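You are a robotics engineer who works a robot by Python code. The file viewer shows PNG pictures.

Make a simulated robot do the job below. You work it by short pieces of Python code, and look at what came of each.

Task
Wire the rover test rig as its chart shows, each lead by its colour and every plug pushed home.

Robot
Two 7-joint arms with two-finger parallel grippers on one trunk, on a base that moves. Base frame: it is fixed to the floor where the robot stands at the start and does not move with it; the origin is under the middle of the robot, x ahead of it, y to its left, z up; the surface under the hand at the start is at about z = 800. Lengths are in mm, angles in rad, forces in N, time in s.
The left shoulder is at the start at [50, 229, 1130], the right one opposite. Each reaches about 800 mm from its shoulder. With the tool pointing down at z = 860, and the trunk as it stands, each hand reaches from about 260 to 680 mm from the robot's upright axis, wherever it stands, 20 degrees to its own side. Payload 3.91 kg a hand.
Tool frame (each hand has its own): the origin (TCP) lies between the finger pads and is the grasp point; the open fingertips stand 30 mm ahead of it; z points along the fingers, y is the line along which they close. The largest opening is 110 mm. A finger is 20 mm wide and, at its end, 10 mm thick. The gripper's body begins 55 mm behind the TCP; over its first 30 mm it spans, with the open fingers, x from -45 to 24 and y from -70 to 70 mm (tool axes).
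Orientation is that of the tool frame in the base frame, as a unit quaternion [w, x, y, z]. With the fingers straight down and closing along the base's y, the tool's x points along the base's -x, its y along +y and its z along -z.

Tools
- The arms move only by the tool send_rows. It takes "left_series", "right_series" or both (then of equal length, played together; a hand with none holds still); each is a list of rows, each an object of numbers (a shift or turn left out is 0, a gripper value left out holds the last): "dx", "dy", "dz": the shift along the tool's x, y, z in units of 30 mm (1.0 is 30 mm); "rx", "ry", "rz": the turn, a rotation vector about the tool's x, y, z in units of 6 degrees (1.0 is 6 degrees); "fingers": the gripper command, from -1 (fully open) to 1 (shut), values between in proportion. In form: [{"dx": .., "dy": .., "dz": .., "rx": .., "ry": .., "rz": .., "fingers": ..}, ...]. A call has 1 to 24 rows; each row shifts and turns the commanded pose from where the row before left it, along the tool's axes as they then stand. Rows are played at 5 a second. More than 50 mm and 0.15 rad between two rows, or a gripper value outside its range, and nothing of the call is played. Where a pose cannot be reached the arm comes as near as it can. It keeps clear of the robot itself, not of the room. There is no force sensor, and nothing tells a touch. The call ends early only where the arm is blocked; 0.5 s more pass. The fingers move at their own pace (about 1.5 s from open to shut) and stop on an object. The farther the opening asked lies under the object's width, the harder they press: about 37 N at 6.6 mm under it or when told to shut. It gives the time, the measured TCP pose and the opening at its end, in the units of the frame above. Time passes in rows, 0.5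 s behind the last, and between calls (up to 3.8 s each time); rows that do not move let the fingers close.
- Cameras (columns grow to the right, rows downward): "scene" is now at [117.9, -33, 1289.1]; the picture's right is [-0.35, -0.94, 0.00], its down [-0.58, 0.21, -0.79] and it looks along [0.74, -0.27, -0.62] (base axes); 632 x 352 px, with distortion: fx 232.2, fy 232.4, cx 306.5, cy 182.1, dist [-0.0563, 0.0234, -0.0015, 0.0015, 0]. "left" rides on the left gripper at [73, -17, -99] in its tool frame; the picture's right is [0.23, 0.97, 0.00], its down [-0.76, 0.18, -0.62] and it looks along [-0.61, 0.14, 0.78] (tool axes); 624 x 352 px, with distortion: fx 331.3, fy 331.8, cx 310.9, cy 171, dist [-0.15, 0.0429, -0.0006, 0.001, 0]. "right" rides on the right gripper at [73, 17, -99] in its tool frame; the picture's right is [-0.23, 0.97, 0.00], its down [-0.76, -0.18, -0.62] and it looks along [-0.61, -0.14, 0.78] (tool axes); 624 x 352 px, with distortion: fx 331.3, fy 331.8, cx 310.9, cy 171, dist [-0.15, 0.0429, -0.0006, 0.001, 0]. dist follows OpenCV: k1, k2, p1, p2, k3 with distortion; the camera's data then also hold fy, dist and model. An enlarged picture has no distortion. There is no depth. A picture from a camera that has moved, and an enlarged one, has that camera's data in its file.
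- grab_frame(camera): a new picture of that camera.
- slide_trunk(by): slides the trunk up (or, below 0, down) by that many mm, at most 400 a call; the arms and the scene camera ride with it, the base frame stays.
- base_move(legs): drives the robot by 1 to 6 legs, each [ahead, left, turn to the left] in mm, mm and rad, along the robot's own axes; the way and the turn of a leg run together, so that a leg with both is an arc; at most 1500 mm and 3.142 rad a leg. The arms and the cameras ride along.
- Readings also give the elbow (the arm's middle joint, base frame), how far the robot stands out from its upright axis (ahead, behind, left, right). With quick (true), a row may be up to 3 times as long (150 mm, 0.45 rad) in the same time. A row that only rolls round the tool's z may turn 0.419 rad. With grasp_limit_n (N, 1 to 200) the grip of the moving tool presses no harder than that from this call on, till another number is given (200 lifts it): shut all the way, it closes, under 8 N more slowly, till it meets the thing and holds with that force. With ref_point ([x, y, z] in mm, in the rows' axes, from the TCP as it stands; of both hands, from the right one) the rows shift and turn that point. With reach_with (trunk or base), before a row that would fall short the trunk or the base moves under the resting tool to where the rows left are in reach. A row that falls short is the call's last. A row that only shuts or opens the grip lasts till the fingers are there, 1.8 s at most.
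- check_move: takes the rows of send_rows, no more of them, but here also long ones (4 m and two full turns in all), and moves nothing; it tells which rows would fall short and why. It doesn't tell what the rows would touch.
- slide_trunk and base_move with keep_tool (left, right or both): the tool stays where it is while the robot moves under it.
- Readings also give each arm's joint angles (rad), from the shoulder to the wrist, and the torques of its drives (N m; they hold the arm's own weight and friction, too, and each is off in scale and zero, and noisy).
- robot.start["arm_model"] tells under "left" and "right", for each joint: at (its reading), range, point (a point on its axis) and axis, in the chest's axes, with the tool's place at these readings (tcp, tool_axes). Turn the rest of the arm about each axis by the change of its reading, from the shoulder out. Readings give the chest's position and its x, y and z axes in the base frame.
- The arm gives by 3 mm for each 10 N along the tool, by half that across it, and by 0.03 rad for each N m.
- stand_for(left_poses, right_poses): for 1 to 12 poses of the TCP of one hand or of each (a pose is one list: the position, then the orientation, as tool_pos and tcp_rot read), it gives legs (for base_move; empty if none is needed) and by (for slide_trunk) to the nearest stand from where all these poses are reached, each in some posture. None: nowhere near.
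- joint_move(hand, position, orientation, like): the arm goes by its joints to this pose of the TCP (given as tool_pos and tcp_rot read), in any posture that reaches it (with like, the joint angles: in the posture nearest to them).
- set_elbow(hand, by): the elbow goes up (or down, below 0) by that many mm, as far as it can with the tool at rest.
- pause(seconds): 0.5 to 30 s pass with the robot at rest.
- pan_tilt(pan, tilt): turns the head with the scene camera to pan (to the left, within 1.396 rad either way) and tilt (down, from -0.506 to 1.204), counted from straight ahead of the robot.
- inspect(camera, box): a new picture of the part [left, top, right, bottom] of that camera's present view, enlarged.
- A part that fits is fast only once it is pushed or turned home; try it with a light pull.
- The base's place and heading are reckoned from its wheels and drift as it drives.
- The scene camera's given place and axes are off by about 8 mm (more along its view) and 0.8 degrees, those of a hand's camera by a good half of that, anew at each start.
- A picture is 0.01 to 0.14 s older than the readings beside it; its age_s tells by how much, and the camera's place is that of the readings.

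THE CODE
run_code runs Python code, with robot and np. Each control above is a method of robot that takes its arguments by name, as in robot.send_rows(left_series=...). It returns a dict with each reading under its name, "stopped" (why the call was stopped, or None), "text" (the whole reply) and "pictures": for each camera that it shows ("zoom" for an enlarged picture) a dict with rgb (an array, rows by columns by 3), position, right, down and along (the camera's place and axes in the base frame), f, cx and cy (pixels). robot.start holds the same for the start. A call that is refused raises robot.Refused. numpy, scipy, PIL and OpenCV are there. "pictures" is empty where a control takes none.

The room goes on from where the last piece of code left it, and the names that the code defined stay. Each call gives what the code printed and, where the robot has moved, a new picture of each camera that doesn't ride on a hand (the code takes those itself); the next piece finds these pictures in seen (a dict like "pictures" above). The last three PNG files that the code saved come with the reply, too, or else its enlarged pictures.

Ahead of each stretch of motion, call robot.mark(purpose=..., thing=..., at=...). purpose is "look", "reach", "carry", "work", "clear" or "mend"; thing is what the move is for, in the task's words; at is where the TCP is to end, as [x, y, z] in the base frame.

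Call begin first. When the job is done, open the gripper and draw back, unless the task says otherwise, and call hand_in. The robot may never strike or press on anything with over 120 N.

Request:
begin()

```text
The code runs in /workdir/runs/start0.
time: 0.0
left_tool_pos: [351.8, 19.3, 1173.3]
left_tcp_rot: [0.0, 0.0, 1.0, 0.0]
left_gripper_width: 110.5
left_joint angles: [1.922, 0.269, -1.204, 1.688, -1.148, 1.96, -1.574]
left_joint torques: [12.16, 0.73, 5.42, 0.14, -0.12, -0.06, -0.07]
left_elbow: [331.5, 287.1, 1242.3]
right_tool_pos: [373.5, -304.3, 1154.5]
right_tcp_rot: [0.001, 0.001, 1.0, 0.0]
right_gripper_width: 109.9
right_joint angles: [-0.293, 2.222, 0.661, 1.871, -0.895, 1.627, -2.506]
right_joint torques: [7.65, 6.69, 4.98, -3.63, 0.26, -0.11, -0.04]
right_elbow: [123.0, -468.9, 1316.0]
trunk travel left (down, up): [-350.0, 153.0]
robot x, y, heading: [1.0, -3.1, -0.002]
stands out: [420.0, 295.0, 356.0, 543.0]
chest position: [-0.0, -1.1, 1130.2]
chest axes: [[1.0, 0.0, 0.0], [0.0, 1.0, 0.0], [0.0, 0.0, 1.0]]
head pan, tilt: [-0.356, 0.663]
at 0 s; pictures: scene
```

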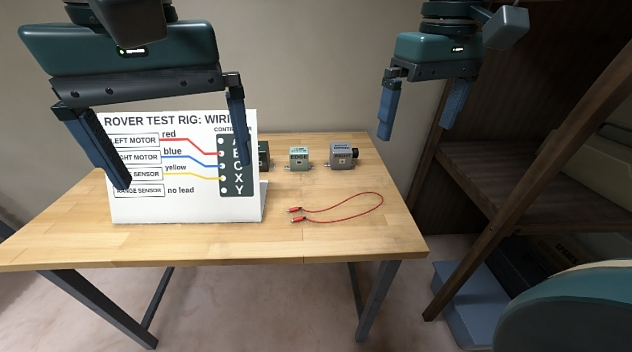

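```python
import numpy as np, cv2
from PIL import Image
print(robot.start.keys())
print(robot.start['arm_model'])
def save(name,p): Image.fromarray(p['rgb'] if isinstance(p,dict) else p).save(name)
r=robot.inspect(camera='scene',box=[90,95,280,235]); save('a.png',r['pictures']['zoom'])
r=robot.grab_frame(camera='left'); save('l.png',r['pictures']['left'])
r=robot.grab_frame(camera='right'); save('r.png',r['pictures']['right'])
print(r['text'])
print({k:v for k,v in r['pictures']['right'].items() if k!='rgb'})
```

```text
dict_keys(['stopped', 'text', 'time', 'left_tool_pos', 'left_tcp_rot', 'left_gripper_width', 'left_joint angles', 'left_joint torques', 'left_elbow', 'right_tool_pos', 'right_tcp_rot', 'right_gripper_width', 'right_joint angles', 'right_joint torques', 'right_elbow', 'trunk travel left (down, up)', 'robot x, y, heading', 'stands out', 'chest position', 'chest axes', 'head pan, tilt', 'pictures', 'arm_model'])
{'left': {'at': [1.92213, 0.26913, -1.20463, 1.68826, -1.14895, 1.96018, -1.57376], 'range': [[-1.15192, 2.96706], [-0.40143, 2.56563], [-2.56563, 2.56563], [0.03491, 2.51327], [-2.86234, 2.86234], [-2.00713, 2.00713], [-3.00197, 3.00197]], 'point': [[50.0, 164.6, 0.0], [50.0, 229.0, 0.0], [134.2, 253.7, 30.8], [332.8, 293.4, 111.3], [351.3, 207.8, 155.3], [352.0, 19.1, 232.8], [352.0, 19.1, 177.8]], 'axis': [[0.0, -1.0, 0.0], [-0.3441, 0.0, 0.9389], [-0.9051, -0.266, -0.3317], [0.4107, -0.3451, -0.844], [-0.0031, 0.9251, -0.3798], [1.0, 0.0034, 0.0], [0.0, 0.0001, 1.0]], 'slides': [False, False, False, False, False, False, False], 'tcp': [352.0, 19.1, 42.8], 'tool_axes': [[-1.0, -0.0004, 0.0], [-0.0004, 1.0, -0.0001], [0.0, -0.0001, -1.0]]}, 'right': {'at': [-0.29356, 2.22163, 0.66113, 1.87117, -0.89518, 1.62734, -2.50717], 'range': [[-1.15192, 2.96706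], [-0.40143, 2.56563], [-2.56563, 2.56563], [0.03491, 2.51327], [-2.86234, 2.86234], [-2.00713, 2.00713], [-3.00197, 3.00197]], 'point': [[50.0, -164.6, 0.0], [50.0, -229.0, 0.0], [66.3, -303.0, 53.9], [122.3, -468.2, 184.5], [208.2, -424.5, 202.5], [372.4, -304.0, 214.1], [372.4, -304.0, 159.1]], 'axis': [[0.0, -1.0, 0.0], [-0.9572, 0.0, 0.2894], [0.1753, -0.7956, 0.5799], [-0.4059, 0.4782, 0.7788], [0.8049, 0.5907, 0.0568], [-0.5916, 0.8062, -0.0004], [0.0005, -0.0001, -1.0]], 'slides': [False, False, False, False, False, False, False], 'tcp': [372.5, -304.0, 24.1], 'tool_axes': [[-1.0, 0.0014, -0.0005], [0.0014, 1.0, -0.0001], [0.0005, -0.0001, -1.0]]}}
taken
{'position': array([ 299.9, -286.3, 1252.1]), 'right': array([2.297e-01, 9.732e-01, 9.000e-04]), 'down': array([ 0.7597, -0.1799,  0.625 ]), 'along': array([ 0.6084, -0.1429, -0.7806]), 'f': 331.3, 'cx': 310.9, 'cy': 171.0, 'fy': 331.8, 'dist': array([-0.15  ,  0.0429, -0.0006,  0.001 ,  0.    ]), 'model': 'radial', 'age_s': 0.022}
at 0 s; pictures: a.png, l.png, r.png
```

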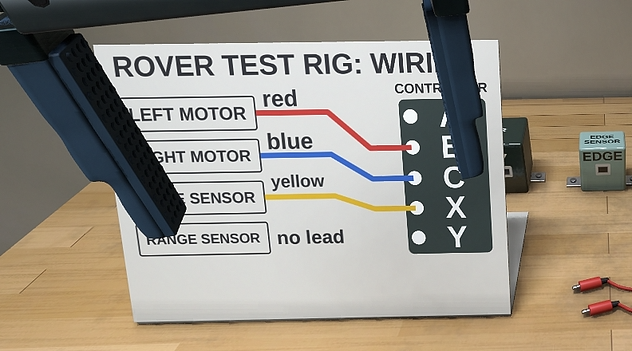

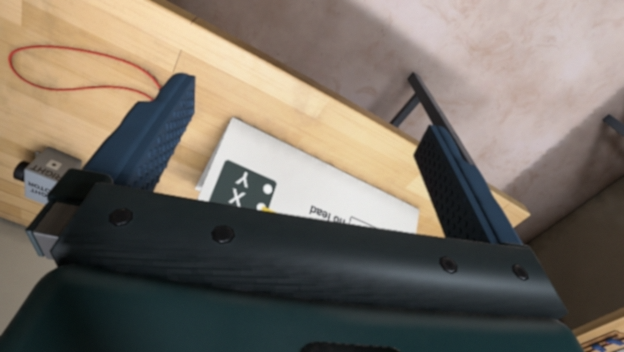

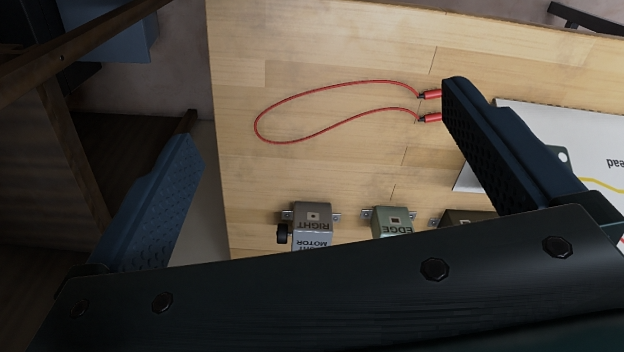

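```python
from scipy.spatial.transform import Rotation as Rot
def ray(p,uv):
    u,v=uv
    fy=p.get('fy',p['f'])
    if p.get('dist') is not None:
        K=np.array([[p['f'],0,p['cx']],[0,fy,p['cy']],[0,0,1]])
        x,y=cv2.undistortPointsIter(np.array([[[u,v]]],float),K,np.array(p['dist'],float),None,None,(3,100,1e-9))[0,0]
    else:
        x=(u-p['cx'])/p['f'];y=(v-p['cy'])/fy
    d=np.array(p['right'])*x+np.array(p['down'])*y+np.array(p['along'])
    return np.array(p['position'],float),d/np.linalg.norm(d)
def onz(p,uv,z):
    o,d=ray(p,uv); return o+d*(z-o[2])/d[2]
def proj(p,P):
    q=np.array(P,float)-p['position']
    c=np.array([q@p['right'],q@p['down'],q@p['along']])
    fy=p.get('fy',p['f'])
    K=np.array([[p['f'],0,p['cx']],[0,fy,p['cy']],[0,0,1]])
    d=np.array(p['dist'],float) if p.get('dist') is not None else np.zeros(5)
    return cv2.projectPoints(c[None],np.zeros(3),np.zeros(3),K,d)[0][0,0]
def tri(*obs):
    A=np.zeros((3,3));b=np.zeros(3);rs=[]
    for p,uv in obs:
        o,d=ray(p,uv);M=np.eye(3)-np.outer(d,d);A+=M;b+=M@o;rs.append((o,M))
    X=np.linalg.solve(A,b)
    return X,[round(float(np.linalg.norm(M@(X-o))),1) for o,M in rs]
np.set_printoptions(precision=1,suppress=True,linewidth=160)
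S0=robot.start['pictures']['scene']
R0=robot.grab_frame(camera='right')['pictures']['right']
L0=robot.grab_frame(camera='left')['pictures']['left']
for n,uv in dict(tfl=(0,271),tfr=(429,252),tbr=(366,132),tb=(260,133),chL=(113,224),chR=(261,222),chB=(268,182),plug1=(295,209),plug2=(297,219),right=(341,168),edge=(299,170)).items():
    print(n,onz(S0,uv,800))
print(tri((S0,(295,209)),(R0,(432,118))))
print(tri((S0,(297,219)),(R0,(432,94))))
print(tri((S0,(342,160)),(R0,(313,216))))
r=robot.inspect(camera='scene',box=[250,120,400,235]); save('a.png',r['pictures']['zoom'])
r=robot.inspect(camera='right',box=[250,160,500,260]); save('b.png',r['pictures']['zoom']['rgb'][::-1,::-1])
r=robot.inspect(camera='right',box=[380,70,480,140]); save('c.png',r['pictures']['zoom']['rgb'][::-1,::-1])
```

```text
tfl [636.2 537.2 800. ]
tfr [ 331.1 -438.6  800. ]
tbr [ 966.2 -649.9  800. ]
tb [1131.3 -176.3  800. ]
chL [713.7 334.6 800. ]
chR [577.7 -67.4 800. ]
chB [ 750.2 -127.5  800. ]
plug1 [ 593.8 -173.5  800. ]
plug2 [ 553.5 -166.2  800. ]
right [ 738.4 -400.4  800. ]
edge [ 780.6 -250.3  800. ]
(array([ 574.1, -166.1,  823.5]), [2.5, 2.5])
(array([ 540.7, -161.9,  815.2]), [0.6, 0.6])
(array([ 695.9, -375.8,  866. ]), [0.1, 0.1])
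at 0 s; pictures: a.png, b.png, c.png
```

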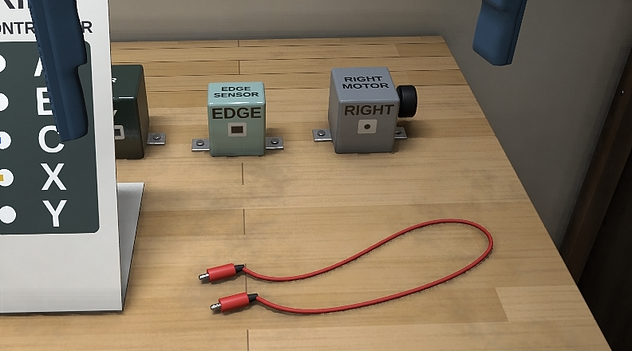

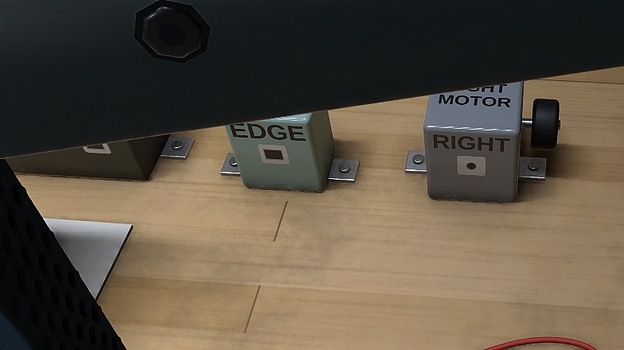

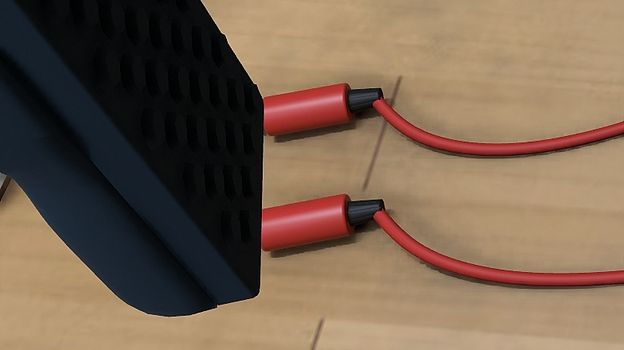

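```python
r=robot.inspect(camera='left',box=[520,270,624,352]); save('a.png',r['pictures']['zoom']['rgb'][::-1,::-1])
r=robot.inspect(camera='scene',box=[0,100,200,280]); save('b.png',r['pictures']['zoom']['rgb'])
r=robot.inspect(camera='right',box=[424,60,624,290]); save('c.png',r['pictures']['zoom']['rgb'][::-1,::-1])
print(onz(L0,(600,335),800), onz(L0,(530,214),810))
print(tri((S0,(261,222)),(L0,(232,118)),(R0,(496,99))))
print(tri((S0,(268,182)),(R0,(452,190))))
print(tri((S0,(113,224)),(L0,(419,208))))
```

```text
[1162.1 1321.   800. ] [644.1 569.5 810. ]
(array([565. , -63.6, 812.8]), [2.9, 6.4, 5.3])
(array([ 746. , -125.5,  807.5]), [3.5, 3.5])
(array([626.8, 278.8, 870.7]), [2.2, 2.2])
at 0 s; pictures: a.png, b.png, c.png
```

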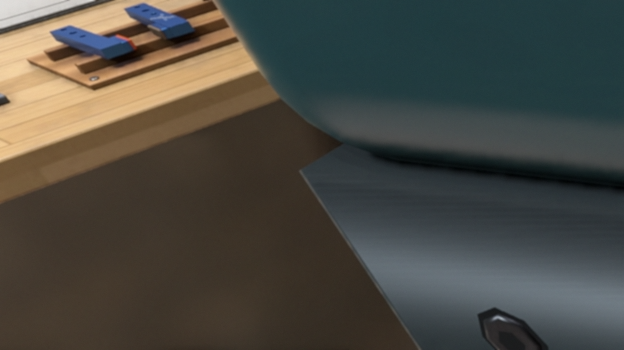

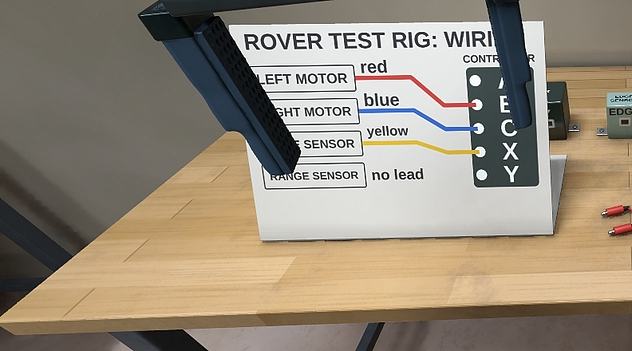

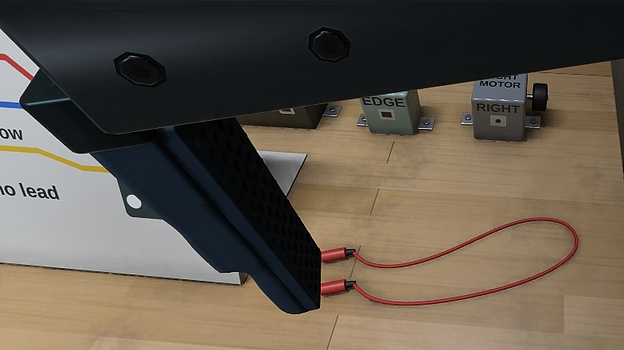

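```python
robot.mark(purpose='look',thing='the blue and yellow leads',at=[351.8,19.3,1173.3])
r=robot.pan_tilt(pan=0.85,tilt=0.5)
print(r['text'])
```

```text
time: 1.8
left_tool_pos: [351.8, 19.3, 1173.2]
left_tcp_rot: [0.0, 0.0, 1.0, 0.0]
left_gripper_width: 110.5
left_joint angles: [1.922, 0.269, -1.204, 1.688, -1.148, 1.96, -1.574]
left_joint torques: [12.14, 0.69, 5.57, 0.05, -0.14, -0.04, -0.05]
left_elbow: [331.5, 287.1, 1242.3]
right_tool_pos: [373.5, -304.3, 1154.5]
right_tcp_rot: [0.001, 0.001, 1.0, 0.0]
right_gripper_width: 109.9
right_joint angles: [-0.293, 2.222, 0.661, 1.871, -0.895, 1.627, -2.506]
right_joint torques: [7.62, 6.84, 5.05, -3.74, 0.26, -0.11, -0.03]
right_elbow: [123.0, -468.9, 1316.0]
trunk travel left (down, up): [-350.0, 153.0]
robot x, y, heading: [1.0, -3.1, -0.002]
stands out: [420.0, 295.0, 356.0, 543.0]
chest position: [-0.0, -1.1, 1130.2]
chest axes: [[1.0, 0.0, 0.0], [0.0, 1.0, 0.0], [0.0, 0.0, 1.0]]
head pan, tilt: [0.848, 0.501]
at 2 s; pictures: scene
```

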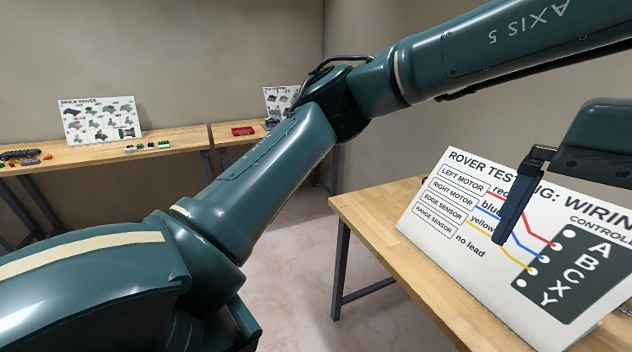

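```python
S1=seen['scene']
r=robot.inspect(camera='scene',box=[0,80,170,190]); save('a.png',r['pictures']['zoom']['rgb'])
r=robot.inspect(camera='scene',box=[200,70,330,160]); save('b.png',r['pictures']['zoom']['rgb'])
r=robot.inspect(camera='scene',box=[380,130,632,352]); save('c.png',r['pictures']['zoom']['rgb'])
print(S1['position'])
print(tri((S0,(113,224)),(S1,(396,227))))
print(tri((S0,(118,113)),(S1,(448,146))))
print(onz(S1,(396,227),810),onz(S1,(328,199),810),onz(S0,(113,224),810),onz(S0,(261,222),810),onz(S0,(268,182),812))
```

```text
[  95.5   75.2 1305. ]
(array([688.5, 318.2, 824.3]), [2.8, 2.8])
(array([1395.1,  438.7,  895.4]), [3.2, 3.2])
[710.6 326.7 810. ] [665.3 594.7 810. ] [701.5 327.1 810. ] [568.3 -66.7 810. ] [ 734.6 -125.2  812. ]
at 2 s; pictures: a.png, b.png, c.png
```

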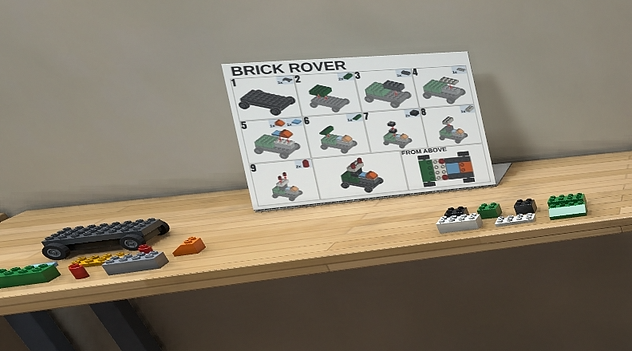

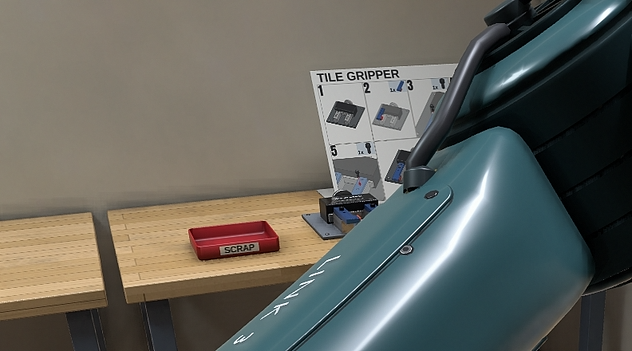

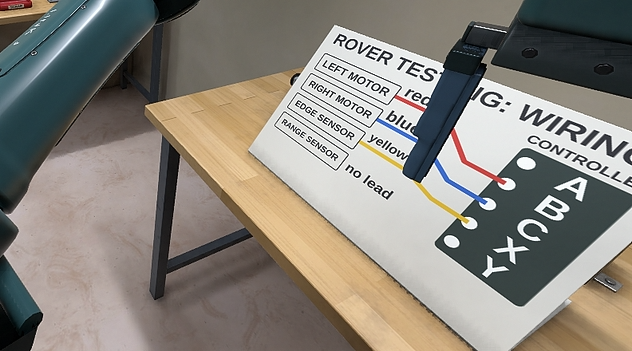

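```python
def crop(p,box,s,name,flip=False,grid=True):
    im=Image.fromarray(p['rgb']).crop(box).resize(((box[2]-box[0])*s,(box[3]-box[1])*s),Image.BICUBIC)
    a=np.array(im)
    if grid:
        step=10 if s>=5 else 20
        for u in range(-(-box[0]//step)*step,box[2],step):
            x=int((u-box[0]+0.5)*s); cv2.line(a,(x,0),(x,8),(255,0,255),1); cv2.putText(a,str(u),(x-12,20),0,0.35,(255,0,255),1)
        for v in range(-(-box[1]//step)*step,box[3],step):
            y=int((v-box[1]+0.5)*s); cv2.line(a,(0,y),(8,y),(255,0,255),1); cv2.putText(a,str(v),(10,y+4),0,0.35,(255,0,255),1)
    Image.fromarray(a).save(name)
crop(S0,(80,95,300,240),5,'a.png')
crop(S1,(380,130,632,352),4,'b.png')
print(r['pictures']['zoom'].keys())
print({k:v for k,v in r['pictures']['zoom'].items() if k!='rgb'})
```

```text
dict_keys(['position', 'right', 'down', 'along', 'f', 'cx', 'cy', 'age_s', 'rgb'])
{'position': array([  95.5,   75.2, 1305. ]), 'right': array([ 0.8, -0.7,  0. ]), 'down': array([-0.3, -0.4, -0.9]), 'along': array([ 0.6,  0.7, -0.5]), 'f': 355.7, 'cx': 112.1, 'cy': 81.4, 'age_s': 0.025}
at 2 s; pictures: a.png, b.png
```

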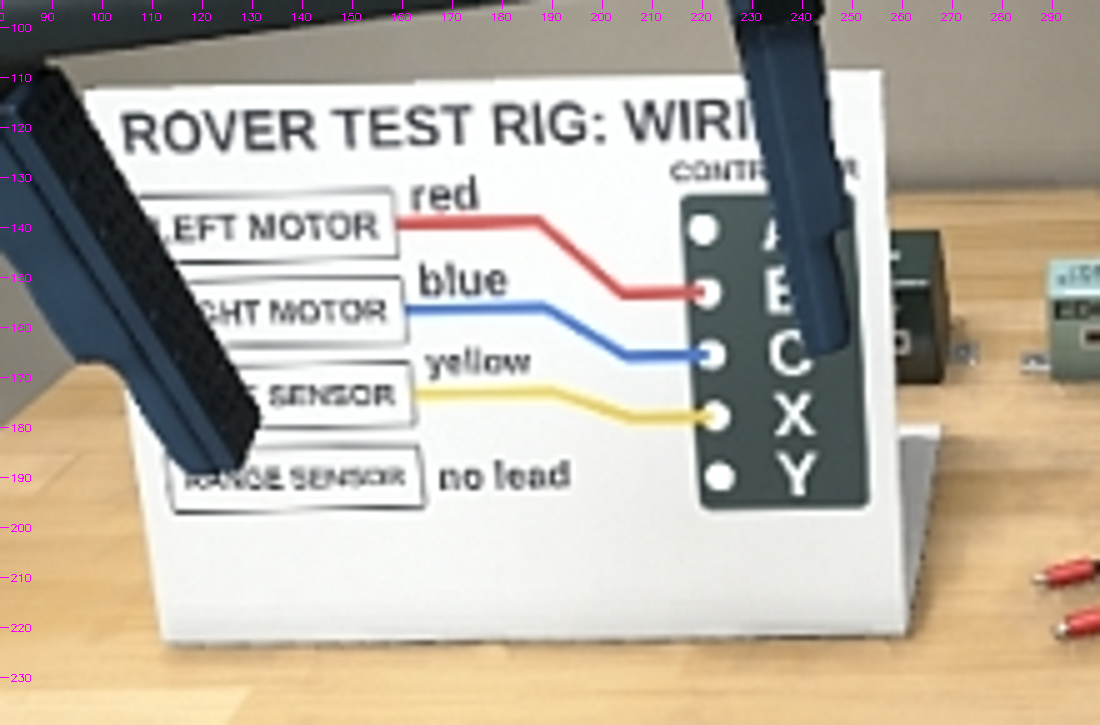

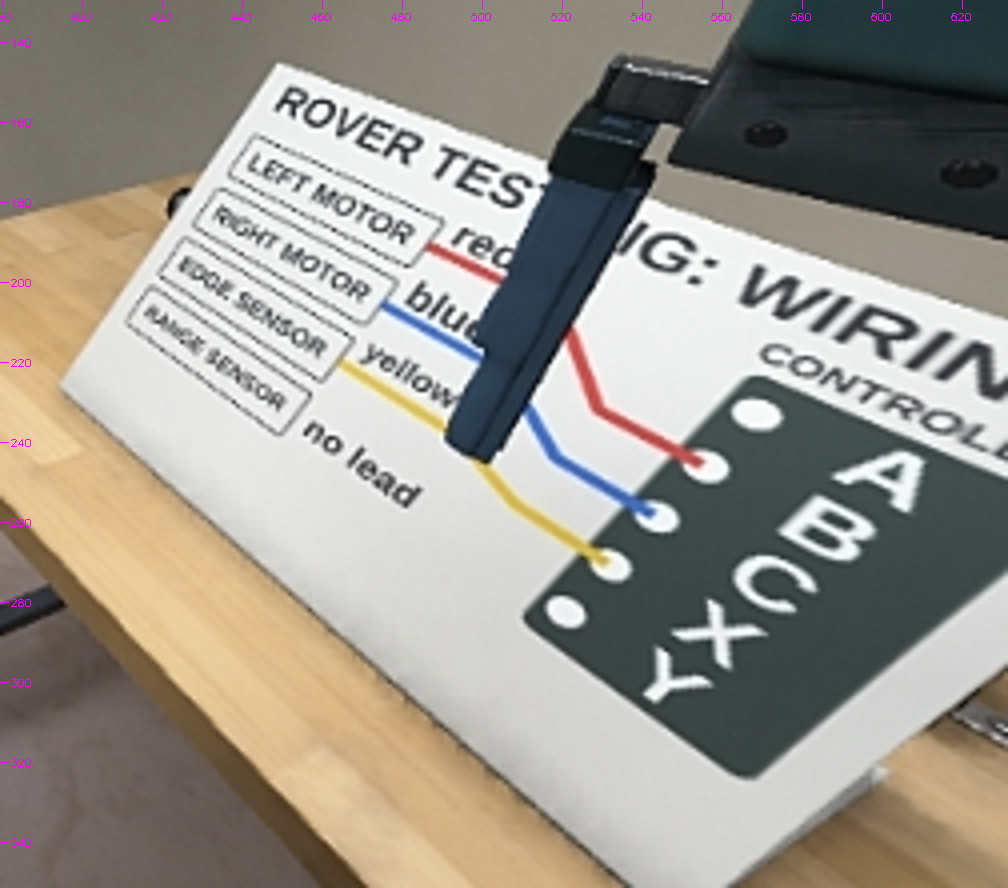

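```python
def onplane(p,uv,P,n):
    o,d=ray(p,uv); return o+d*((np.array(P)-o)@n)/(d@n)
for zt in (800,810):
    BL=onz(S0,(112.3,223),zt);BR=onz(S0,(261,221.5),zt)
    V=BL-BR;W=np.linalg.norm(V);V/=W;U=np.array([V[1],-V[0],0])
    print(zt,BL,BR,W,np.round(np.arctan2(U[1],U[0]),3).item())
    TL=onplane(S1,(449,145),BL,V);print('TL',TL,(TL-BL)@U)
    TL=onplane(S0,(96,112.5),BL,V);print('TL',TL,(TL-BL)@U)
    TR=onplane(S0,(256,108.5),BR,V);print('TR',TR,(TR-BR)@U)
    FB=onz(S0,(267.5,180),zt+3);print('foot',FB,(FB-BR)@U,(FB-BR)@V)
    for n,uv in dict(ctrlFR=(268.5,171),edgeL=(290,170.5),edgeR=(308,170),tfr=(429,252),tbr=(366,132),tfl=(0,266)).items():
        P=onz(S0,uv,zt);print(n,P,round((P-BR)@U),round((P-BR)@V))
    P=onz(S1,(328,199),zt);print('tfl',P,round((P-BR)@U),round((P-BR)@V))
print(tri((S0,(96,112.5)),(S1,(449,145))))
print(tri((S0,(220,140.3)),(S1,(568.5,232.7))))
print(tri((S0,(223.6,189.6)),(S1,(521,282.3))))
```

```text
800 [718.8 337.6 800. ] [579.5 -67.8 800. ] 428.67097764277656 -0.331
TL [ 863.5  287.9 1068.7] 153.0289680389833
TL [ 859.8  289.2 1066.6] 149.11979568020323
TR [ 719.6 -115.9 1069.1] 148.1298225821673
foot [ 757.9 -127.8  803. ] 188.1725274496232 1.1569414719727735
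ctrlFR [ 813.5 -143.9  800. ] 246 4
edgeL [ 789.  -218.5  800. ] 247 -74
edgeR [ 769.1 -281.2  800. ] 249 -140
tfr [ 331.1 -438.6  800. ] -115 -431
tbr [ 966.2 -649.9  800. ] 555 -425
tfl [652.9 545.8 800. ] -130 604
tfl [676.8 605.2 800. ] -127 668
810 [706.5 330.  810. ] [570.1 -67.1 810. ] 419.90649230965914 -0.331
TL [ 844.5  282.6 1074.5] 145.91385999847932
TL [ 844.6  282.6 1071.2] 146.07093459494058
TR [ 707.3 -114.2 1073.6] 145.10120220633095
foot [ 744.7 -125.9  813. ] 184.2449455550478 1.1183748440903474
ctrlFR [ 799.3 -141.7  810. ] 241 4
edgeL [ 775.3 -214.7  810. ] 242 -73
edgeR [ 755.7 -276.1  810. ] 243 -137
tfr [ 326.7 -430.3  810. ] -112 -423
tbr [ 948.9 -637.2  810. ] 543 -416
tfl [642.  533.9 810. ] -127 592
tfl [665.3 594.7 810. ] -125 657
(array([ 848.3,  283.9, 1071.7]), [1.6, 1.6])
(array([ 706.8,   -9.4, 1003.5]), [0.6, 0.6])
(array([652.3,  11.2, 883.3]), [0.3, 0.3])
at 2 s; pictures: none, as the robot has not moved
```

```python
robot.mark(purpose='look',thing='the rover test rig and its table',at=[351.8,19.3,1173.3])
r=robot.pan_tilt(pan=-0.1,tilt=0.95)
print(r['head pan, tilt'])
```

```text
[-0.099, 0.948]
at 3 s; pictures: scene
```

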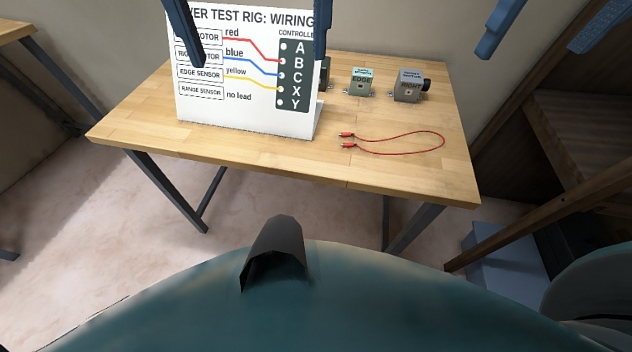

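```python
S2=seen['scene']
TH=-0.331; ORG=np.array([570.,-67,0])
RT=Rot.from_euler('z',TH).as_matrix()
def T2B(p): return ORG+RT@np.array(p,float)
def B2T(p): return RT.T@(np.array(p,float)-ORG)
for n,uv,z in [('legFL',(203,232),0),('legFR',(388,255),0),('post',(447,268),0),('tFL',(85,135),810),('tFR',(481,203),810),('tBR',(444,61),810),('pl1',(346,135),817),('pl2',(347,146),817),('loop',(445,143),812),('RM_l',(393,100),810),('RM_r',(416,103),810),('chL',(178,120),810),('chR',(312,141),810)]:
    print(n,B2T(onz(S2,uv,z)))
AM=robot.start['arm_model']
def fk(hand,q,full=False):
    m=AM[hand];R=np.eye(3);t=np.zeros(3);pts=[];axs=[]
    for i in range(7):
        a=np.array(m['axis'][i],float);a/=np.linalg.norm(a);p=np.array(m['point'][i],float)
        pts.append(R@p+t);axs.append(R@a)
        Ri=Rot.from_rotvec(a*(q[i]-m['at'][i])).as_matrix()
        t=R@(p-Ri@p)+t;R=R@Ri
    P=R@np.array(m['tcp'])+t;Rt=R@np.array(m['tool_axes']).T
    return (P,Rt,np.array(pts),np.array(axs)) if full else (P,Rt)
def q2R(q): return Rot.from_quat([q[1],q[2],q[3],q[0]]).as_matrix()
def R2q(R):
    x,y,z,w=Rot.from_matrix(R).as_quat();return [float(w),float(x),float(y),float(z)]
# tool orientation in the table frame: psi = heading the camera looks (deg), tilt = fingers lean toward that heading, roll = lean sideways
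def ori(psi,tilt=0,roll=0):
    return RT@Rot.from_euler('ZXY',[psi,roll,-tilt],degrees=True).as_matrix()@np.diag([-1.,1,-1])
ST=dict(r)
def upd(r):
    for k,v in r.items():
        if k not in('pictures','text'): ST[k]=v
    return r
def pose(h): return np.array(ST[h+'_tool_pos'],float),q2R(ST[h+'_tcp_rot'])
def eul(R):
    e=Rot.from_matrix(RT.T@R@np.diag([-1.,1,-1])).as_euler('ZXY',degrees=True);return np.array([e[0],-e[2],e[1]])
def show():
    for h in('left','right'):
        P,R=pose(h);print(h,'T',B2T(P),'psi,tilt,roll',eul(R),'w',ST[h+'_gripper_width'],'elbow',B2T(ST[h+'_elbow']),'q',[round(x,2) for x in ST[h+'_joint angles']])
    x,y,a=ST['robot x, y, heading'];print('base',B2T([x,y,0])[:2],round(a-TH,3),'chest z',ST['chest position'][2],'t',ST['time'],'stopped',ST['stopped'],'out',ST['stands out'])
show()
def base_leg(u,v,hd=0):
    x,y,a=ST['robot x, y, heading'];d=T2B([u,v,0])[:2]-[x,y];dt=TH+hd-a
    m=a+dt/2;k=1/np.sinc(dt/2/np.pi)
    return [float(k*(np.cos(m)*d[0]+np.sin(m)*d[1])),float(k*(-np.sin(m)*d[0]+np.cos(m)*d[1])),float(dt)]
print(base_leg(-400,40))
for h in('left','right'):
    P,R,pts,ax=fk(h,ST[h+'_joint angles'],True);print(h,pts, np.linalg.norm(pts[3]-pts[1]),np.linalg.norm(pts[5]-pts[3]))
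```

```text
legFL [-64.7 624.1   0. ]
legFR [  47.9 -437.2    0. ]
post [  45.2 -753.1    0. ]
tFL [-124.1  653.6  810. ]
tFR [-104.9 -425.3  810. ]
tBR [ 564.6 -416.6  810. ]
pl1 [ 38.3 -90.5 817. ]
pl2 [ -3.4 -98.7 817. ]
loop [  77.5 -363.2  812. ]
RM_l [ 247.6 -219.   810. ]
RM_r [ 249.6 -292.7  810. ]
chL [ -2.6 416.1 810. ]
chR [  0.5  -2.1 810. ]
left T [-234.4   10.7 1173.3] psi,tilt,roll [19. -0.  0.] w 110.5 elbow [-340.6  257.4 1242.3] q [1.92, 0.27, -1.2, 1.69, -1.15, 1.96, -1.57]
right T [-108.7 -288.3 1154.5] psi,tilt,roll [18.9  0.1  0. ] w 109.9 elbow [-292.1 -525.4 1316. ] q [-0.29, 2.22, 0.66, 1.87, -0.9, 1.63, -2.51]
base [-558.9 -124.5] 0.329 chest z 1130.2 t 3.4 stopped None out [420.0, 295.0, 356.0, 543.0]
[184.50269422725103, 136.86514826425622, -0.329]
left [[ 50.  164.6   0. ]
 [ 50.  229.    0. ]
 [134.2 253.7  30.8]
 [332.8 293.4 111.3]
 [351.3 207.8 155.3]
 [352.   19.1 232.9]
 [351.9  19.1 177.9]] 310.6620163046966 300.61832924697444
right [[  50.  -164.6    0. ]
 [  50.  -229.     0. ]
 [  66.3 -303.    53.9]
 [ 122.2 -468.1  184.6]
 [ 208.1 -424.4  202.7]
 [ 372.3 -303.9  214.3]
 [ 372.4 -303.9  159.3]] 310.6190273329705 300.6456553167967
at 3 s; pictures: none, as the robot has not moved
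```

```python
robot.mark(purpose='reach',thing='the rover test rig',at=T2B([-40,60,1173]).tolist())
r=upd(robot.base_move(legs=[base_leg(-400,40)]));show()
r=upd(robot.pan_tilt(pan=0.0,tilt=0.68))
L1=robot.grab_frame(camera='left')['pictures']['left'];R1=robot.grab_frame(camera='right')['pictures']['right']
save('l.png',L1['rgb'][::-1,::-1]);save('r.png',R1['rgb'][::-1,::-1])
```

```text
left T [ -49.7   68.8 1172.7] psi,tilt,roll [ 0.8 -0.   0. ] w 110.5 elbow [ -72.4  341.4 1240.9] q [1.92, 0.27, -1.2, 1.69, -1.15, 1.96, -1.57]
right T [ -25.2 -254.6 1154.1] psi,tilt,roll [ 0.8 -0.   0. ] w 109.9 elbow [-272.3 -422.2 1313.7] q [-0.29, 2.22, 0.66, 1.87, -0.9, 1.63, -2.51]
base [-401.6   42.4] 0.01 chest z 1130.4 t 5.4 stopped None out [420.0, 295.0, 355.0, 543.0]
at 7 s; pictures: scene, l.png, r.png
```

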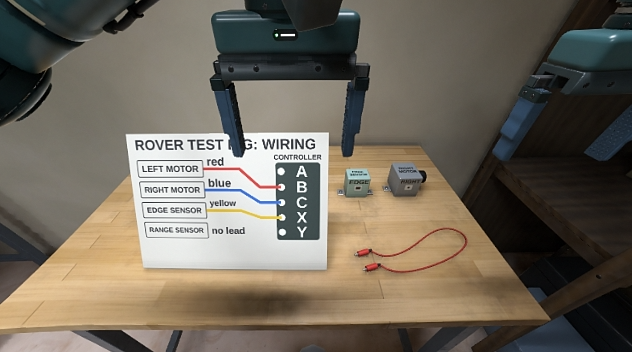

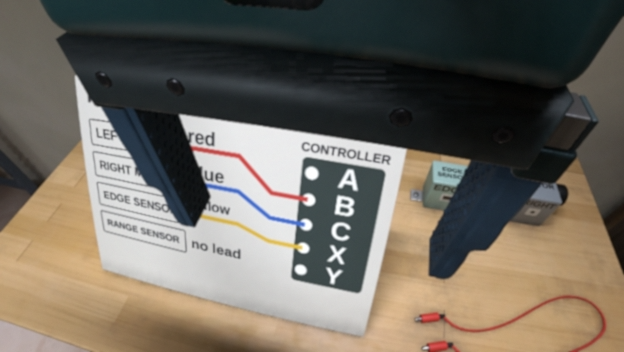

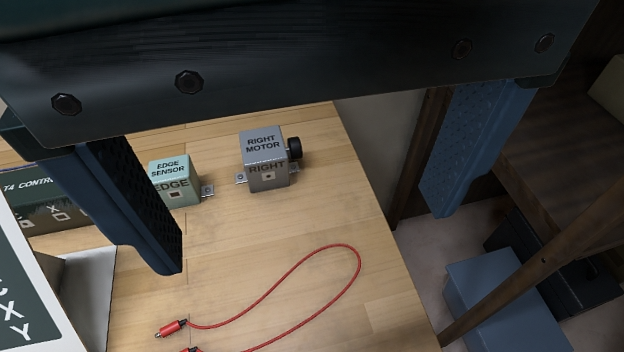

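```python
S3=seen['scene']
def zoom(cam,box,name=None,flip=None):
    z=robot.inspect(camera=cam,box=[int(b) for b in box])['pictures']['zoom']
    if name: save(name,z['rgb'][::-1,::-1] if flip else z['rgb'])
    return z
Z1=zoom('right',[480,10,624,190],'a.png',True)
Z2=zoom('right',[530,110,624,190],'b.png',True)
Z3=zoom('scene',[335,155,440,205],'c.png')
```

```text
at 7 s; pictures: a.png, b.png, c.png
```

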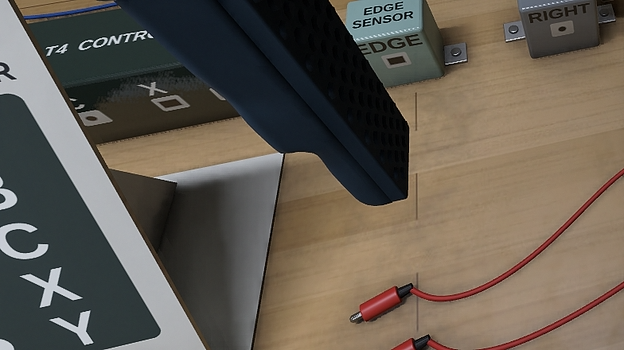

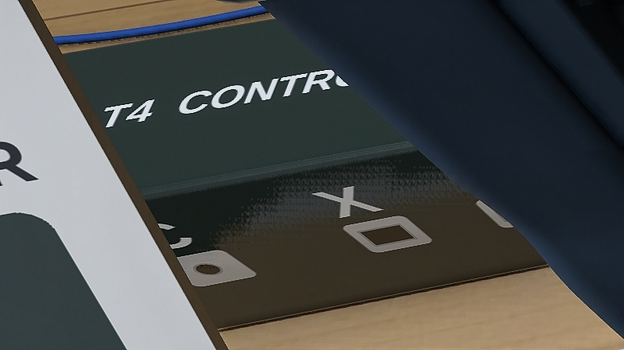

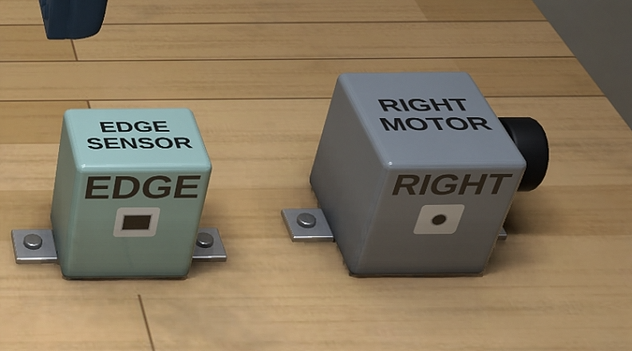

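```python
from scipy.interpolate import PchipInterpolator, CubicSpline
from scipy.spatial.transform import RotationSpline, Slerp
def path(start,wps,step=40.,rstep=0.135,n=None,ease=True,lin=False):
    Ps=np.array([start[0]]+[w[0] for w in wps],float);Rs=Rot.from_matrix(np.array([start[1]]+[w[1] for w in wps]))
    seg=np.array([max(np.linalg.norm(Ps[i+1]-Ps[i])/step,(Rs[i].inv()*Rs[i+1]).magnitude()/rstep,1e-3) for i in range(len(wps))])
    s=np.r_[0,np.cumsum(seg)]
    if len(wps)==1 or lin:
        fp=lambda t:np.array([np.interp(t,s,Ps[:,k]) for k in range(3)]).T
    else: fp=PchipInterpolator(s,Ps)
    # orientation: monotone cubic over the chain of turns
    ang=np.r_[0,np.cumsum([(Rs[i].inv()*Rs[i+1]).magnitude()+1e-6 for i in range(len(wps))])]
    sl=Slerp(ang,Rs);fa=PchipInterpolator(s,ang) if len(wps)>1 and not lin else (lambda t:np.interp(t,s,ang))
    N=n or max(1,int(np.ceil(s[-1]+(1.5 if ease and s[-1]>1 else 0))))
    while True:
        w=np.ones(N)
        if ease and N>=3:
            w[0]=w[-1]=0.45
            if N>=6: w[1]=w[-2]=0.85;w[0]=w[-1]=0.4
        t=np.r_[0,np.cumsum(w)]/w.sum()*s[-1];t[-1]=s[-1]
        P=fp(t);R=sl(np.clip(fa(t),0,ang[-1]))
        ok=np.linalg.norm(np.diff(P,axis=0),axis=1).max()<49 and (R[:-1].inv()*R[1:]).magnitude().max()<0.148
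        if ok: break
        N+=1
    return P,R.as_matrix(),t,s
def rows_of(P,R,f=None):
    out=[]
    for i in range(len(P)-1):
        d=R[i].T@(P[i+1]-P[i])/30;rv=Rot.from_matrix(R[i].T@R[i+1]).as_rotvec()/np.radians(6)
        o=dict(dx=d[0],dy=d[1],dz=d[2],rx=rv[0],ry=rv[1],rz=rv[2]);o={k:float(v) for k,v in o.items()}
        if f is not None and f[i] is not None:o['fingers']=float(f[i])
        out.append(o)
    return out
def fing(w): return float(np.clip(1-2*w/110.,-1,1))
def W(u,v,z,psi,tilt=0,roll=0): return (T2B([u,v,z]),ori(psi,tilt,roll))
def plan(h,wps,width=None,at=0.0,**k):
    P,R,t,s=path(pose(h),wps,**k);N=len(P)-1
    f=None
    if width is not None: f=[fing(width) if i>=at*N else None for i in range(N)]
    return rows_of(P,R,f)
def check(h,rows):
    for i in range(0,1):
        print(len(rows),robot.check_move(**{h+'_series':rows[:24]})['text'])
def go(h,rows,**k):
    for i in range(0,len(rows),24):
        r=upd(robot.send_rows(**{h+'_series':rows[i:i+24]},**k))
        if r['stopped']: print('STOPPED',r['stopped']);print(r['text'][:400]);break
    return r
def snap(h): return robot.grab_frame(camera=h)['pictures'][h]
for w in [W(220,150,1165,100),W(240,150,1165,120,0,10),W(260,150,1170,140,-10,10)]:
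    rows=plan('left',[w]);print(eul(w[1]),RT.T@w[1][:,2],B2T(w[0]+w[1]@[73,-17,-99]));check('left',rows)
```

```text
[100.  -0.   0.] [ 0.  0. -1.] [ 249.4   81.1 1264. ]
15 left hand would fall short: row 14, 15 (row 14: the arm is stretched; short by 15.0 mm and 0.087 rad; the last pose is in reach with the trunk moved by 100.0 mm; with reach_with the robot looks for a place from which the rows are in reach)
[120.  -0.  10.] [-0.2 -0.1 -1. ] [ 305.9  103.7 1259.5]
17 left hand would fall short: row 13, 14, 15, 16, 17 (row 13: joint 6 at its end (1 is at the shoulder); short by 9.0 mm and 0.052 rad; no clear posture reaches the last pose from here; it does with the base 100.0 mm ahead and 0.0 to the left and the trunk moved by 150.0; with reach_with the robot looks for a place from which the rows are in reach)
[140. -10.  10.] [ 0.  -0.2 -1. ] [ 325.   142.3 1275.5]
20 left hand would fall short: row 16, 17, 18, 19, 20 (row 16: the arm is stretched; short by 8.0 mm and 0.052 rad; no clear posture reaches the last pose from here; it does with the base 100.0 mm ahead and 0.0 to the left; it does with the tool turned by [-0.122, -0.489, 0.122] rad about the base axes; with reach_with the robot looks for a place from which the rows are in reach)
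at 7 s; pictures: scene
```

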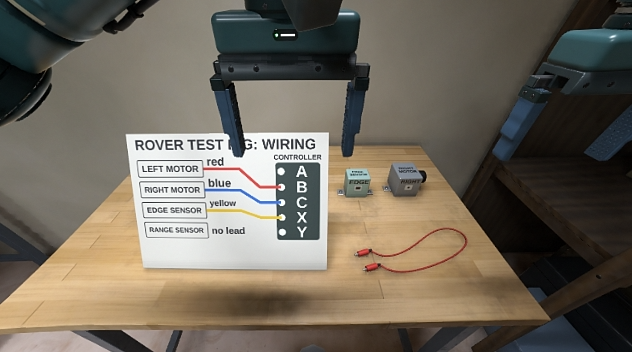

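```python
for w in [W(235,170,1150,110,0,-15),W(245,170,1150,130,-12,-15),W(225,170,1140,120,-6,-12)]:
    rows=plan('left',[W(100,120,1165,55,0,-5),w]);print(eul(w[1]),np.round(RT.T@w[1][:,2],2).tolist(),B2T(w[0]+w[1]@[73,-17,-99]),B2T(w[0]+w[1]@[0,0,-190]));check('left',rows)
```

```text
[110.  -0. -15.] [0.24, 0.09, -0.97] [ 251.3   98.3 1250. ] [ 188.8  153.2 1333.5]
16 every row is in reach
[130. -12. -15.] [0.33, 0.0, -0.94] [ 268.   123.  1262.6] [ 182.8  169.3 1329.5]
19 every row is in reach
[120.  -6. -12.] [0.23, 0.01, -0.97] [ 251.4  113.4 1247.3] [ 181.   167.6 1324.8]
17 every row is in reach
at 7 s; pictures: scene
```

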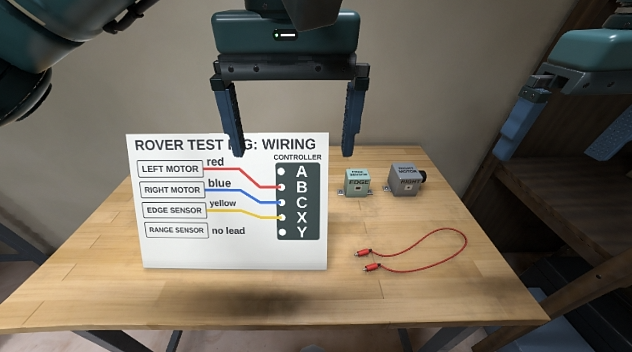

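```python
w=W(245,170,1152,130,-12,-15)
robot.mark(purpose='look',thing='the leads and sockets behind the chart',at=w[0].tolist())
go('left',plan('left',[W(100,120,1168,60,-3,-6),w]));show()
L2=snap('left');save('l.png',cv2.resize(L2['rgb'],None,fx=2,fy=2,interpolation=cv2.INTER_CUBIC))
```

```text
left T [ 244.1  170.4 1152.3] psi,tilt,roll [130.  -12.  -15.1] w 110.5 elbow [ -70.9  310.6 1253.4] q [1.99, 0.17, -1.74, 0.74, -1.4, 1.53, -0.35]
right T [ -24.3 -253.2 1154.8] psi,tilt,roll [ 0.8 -0.   0. ] w 109.9 elbow [-272.4 -421.4 1314. ] q [-0.29, 2.22, 0.66, 1.87, -0.9, 1.63, -2.51]
base [-400.5   47.7] 0.016 chest z 1129.1 t 10.8 stopped None out [712.0, 295.0, 328.0, 543.0]
at 11 s; pictures: scene, l.png
```

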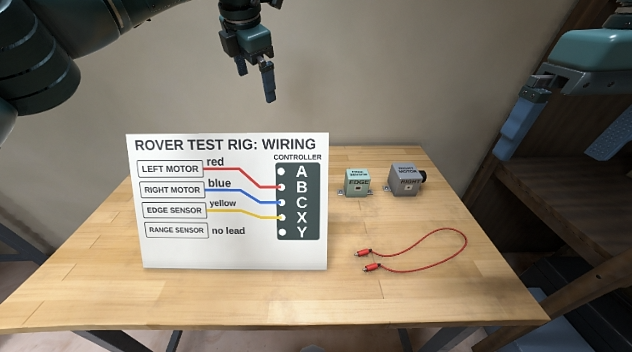

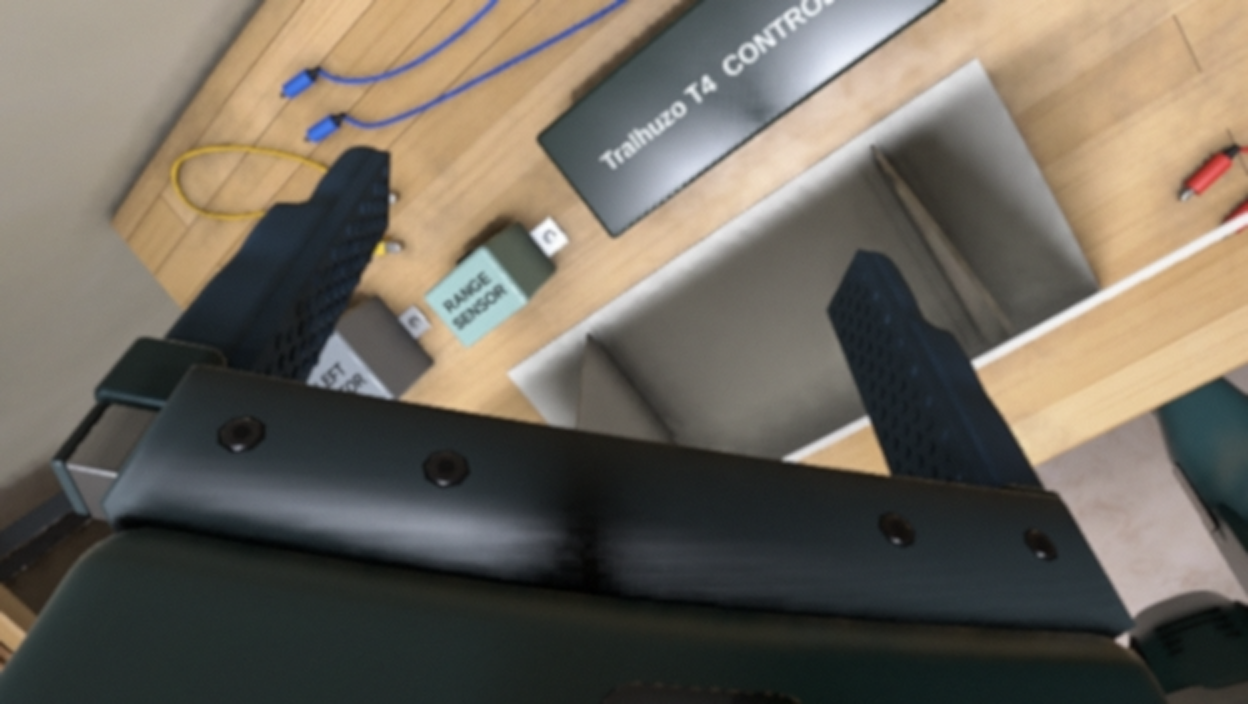

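```python
S4=seen['scene']
ZT=810
def tz(p,uv,z): return B2T(onz(p,uv,z))
def h2(uv): return ((uv[0]-0.5)/2,(uv[1]-0.5)/2)
for n,uv,z in [('footBR',(977,60),813),('footBL',(508,374),813),('braceR',(873,146),813),('braceL',(590,336),813),('tableBL',(112,218),810),('blue1',(300,83),817),('blue2',(324,128),817),('y1',(395,198),817),('y2',(400,246),817),('yloop',(173,175),812),('ctlTL_back',(538,138),870),('ctlTL_front',(613,237),870),('ctl front',(942,1),870),('range',(476,296),862),('LM front right bottom',(432,363),810),('LM back right bottom',(375,298),810),('red1',(1207,172),817),('toptop',(1100,293),1072),('top2',(800,456),1072)]:
    print(n,tz(L2,h2(uv),z))
Z4=zoom('left',[110,0,320,118],'a.png')
Z5=zoom('left',[70,60,290,200],'b.png')
Z6=zoom('left',[480,170,624,352],'c.png')
print(B2T(tri((S4,(357,188)),(R1,(624-1-174,351-194)),(S0,(299,162)))[0]))
print(B2T(tri((S4,(407,187.5)),(R1,(624-1-268,351-176)),(S0,(342,160)),(R0,(313,216)))[0]))
```

```text
footBR [199.4  19.6 813. ]
footBL [193.7 419.3 813. ]
braceR [189.   98.7 813. ]
braceL [183.5 339.8 813. ]
tableBL [526.2 666.2 810. ]
blue1 [468.  404.4 817. ]
blue2 [431.2 411.5 817. ]
y1 [355.7 399.  817. ]
y2 [325.8 422.1 817. ]
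yloop [503.1 568.4 812. ]
ctlTL_back [315.2 260.1 870. ]
ctlTL_front [239.4 258.7 870. ]
ctl front [244.5  33.4 870. ]
range [260.3 368.  862. ]
LM front right bottom [236.6 474.1 810. ]
LM back right bottom [308.1 478.  810. ]
red1 [ 62.8 -67.6 817. ]
toptop [ 163.2   79.4 1072. ]
top2 [ 160.2  181.6 1072. ]
[235.  -96.6 850.9]
[ 242.5 -246.5  847.7]
at 11 s; pictures: a.png, b.png, c.png
```

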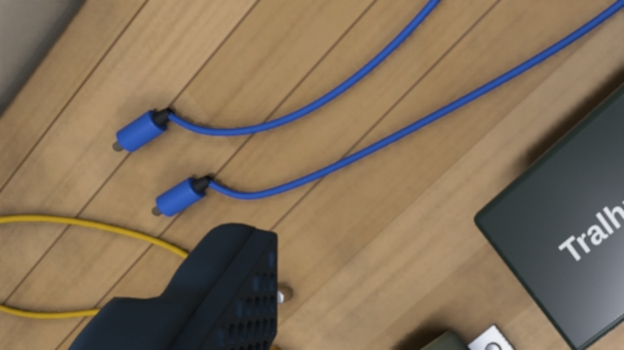

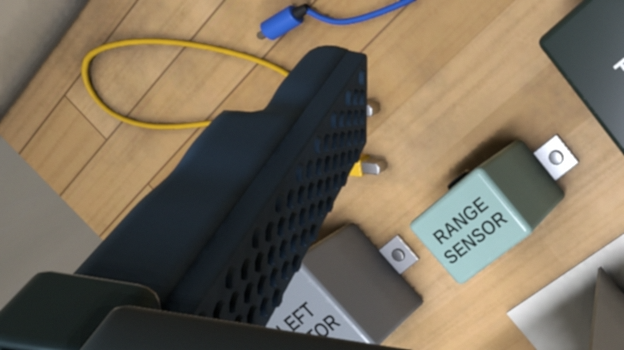

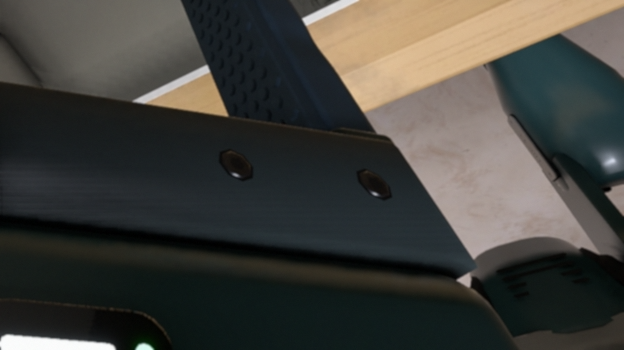

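```python
def atu(p,uv,u):
    o,d=ray(p,uv);o=B2T(o);d=RT.T@d;return o+d*(u-o[0])/d[0]
for n,uv in dict(knee1=(1158,412),knee2=(1225,380),k3=(1175,470),k4=(1222,530),dark1=(1135,630),dark2=(1170,595),dark3=(1230,605)).items():
    print(n,[atu(L2,h2(uv),u) for u in(-200,-300,-400)])
print('bench',[B2T(onz(S1,uv,810)) for uv in[(214,144),(210,124),(0,174),(208,146),(262,137)]],[B2T(onz(S2,uv,810)) for uv in[(35,24),(0,38)]])
print('bench legs',[B2T(onz(S1,uv,0)) for uv in[(333,196),(333,318)]],B2T(onz(S2,(12,258),0)))
crop(S4,(115,120,345,280),5,'a.png')
crop(L2,(500,150,624,352),5,'b.png')
```

```text
knee1 [array([-200. ,  -18.1,  669.2]), array([-300. ,  -48.5,  542.2]), array([-400. ,  -79. ,  415.2])]
knee2 [array([-200. ,  -81.7,  668. ]), array([-300. , -125.7,  540.8]), array([-400. , -169.8,  413.6])]
k3 [array([-200. ,    7.2,  748.6]), array([-300. ,  -17.9,  638.6]), array([-400. ,  -43. ,  528.5])]
k4 [array([-200. ,   12.2,  826.1]), array([-300. ,  -11.8,  732.7]), array([-400. ,  -35.8,  639.2])]
dark1 [array([-200. ,  103.2,  882.7]), array([-300. ,   98.6,  801.3]), array([-400. ,   94. ,  719.9])]
dark2 [array([-200. ,   69.8,  864.6]), array([-300. ,   58. ,  779.4]), array([-400. ,   46.3,  694.1])]
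dark3 [array([-200. ,   42. ,  888.1]), array([-300. ,   24.4,  807.8]), array([-400. ,    6.8,  727.5])]
bench [array([-506.7, 1513.9,  810. ]), array([-512.1, 2057.2,  810. ]), array([-1502. ,  1455.2,   810. ]), array([-544.2, 1489.4,  810. ]), array([-187.8, 1534.1,  810. ])] [array([ 480.1, 1500.2,  810. ]), array([ 308.7, 1484.1,  810. ])]
bench legs [array([ 555.9, 1795.5,    0. ]), array([-63. , 633.1,   0. ])] [-458.  1589.7    0. ]
at 11 s; pictures: a.png, b.png
```

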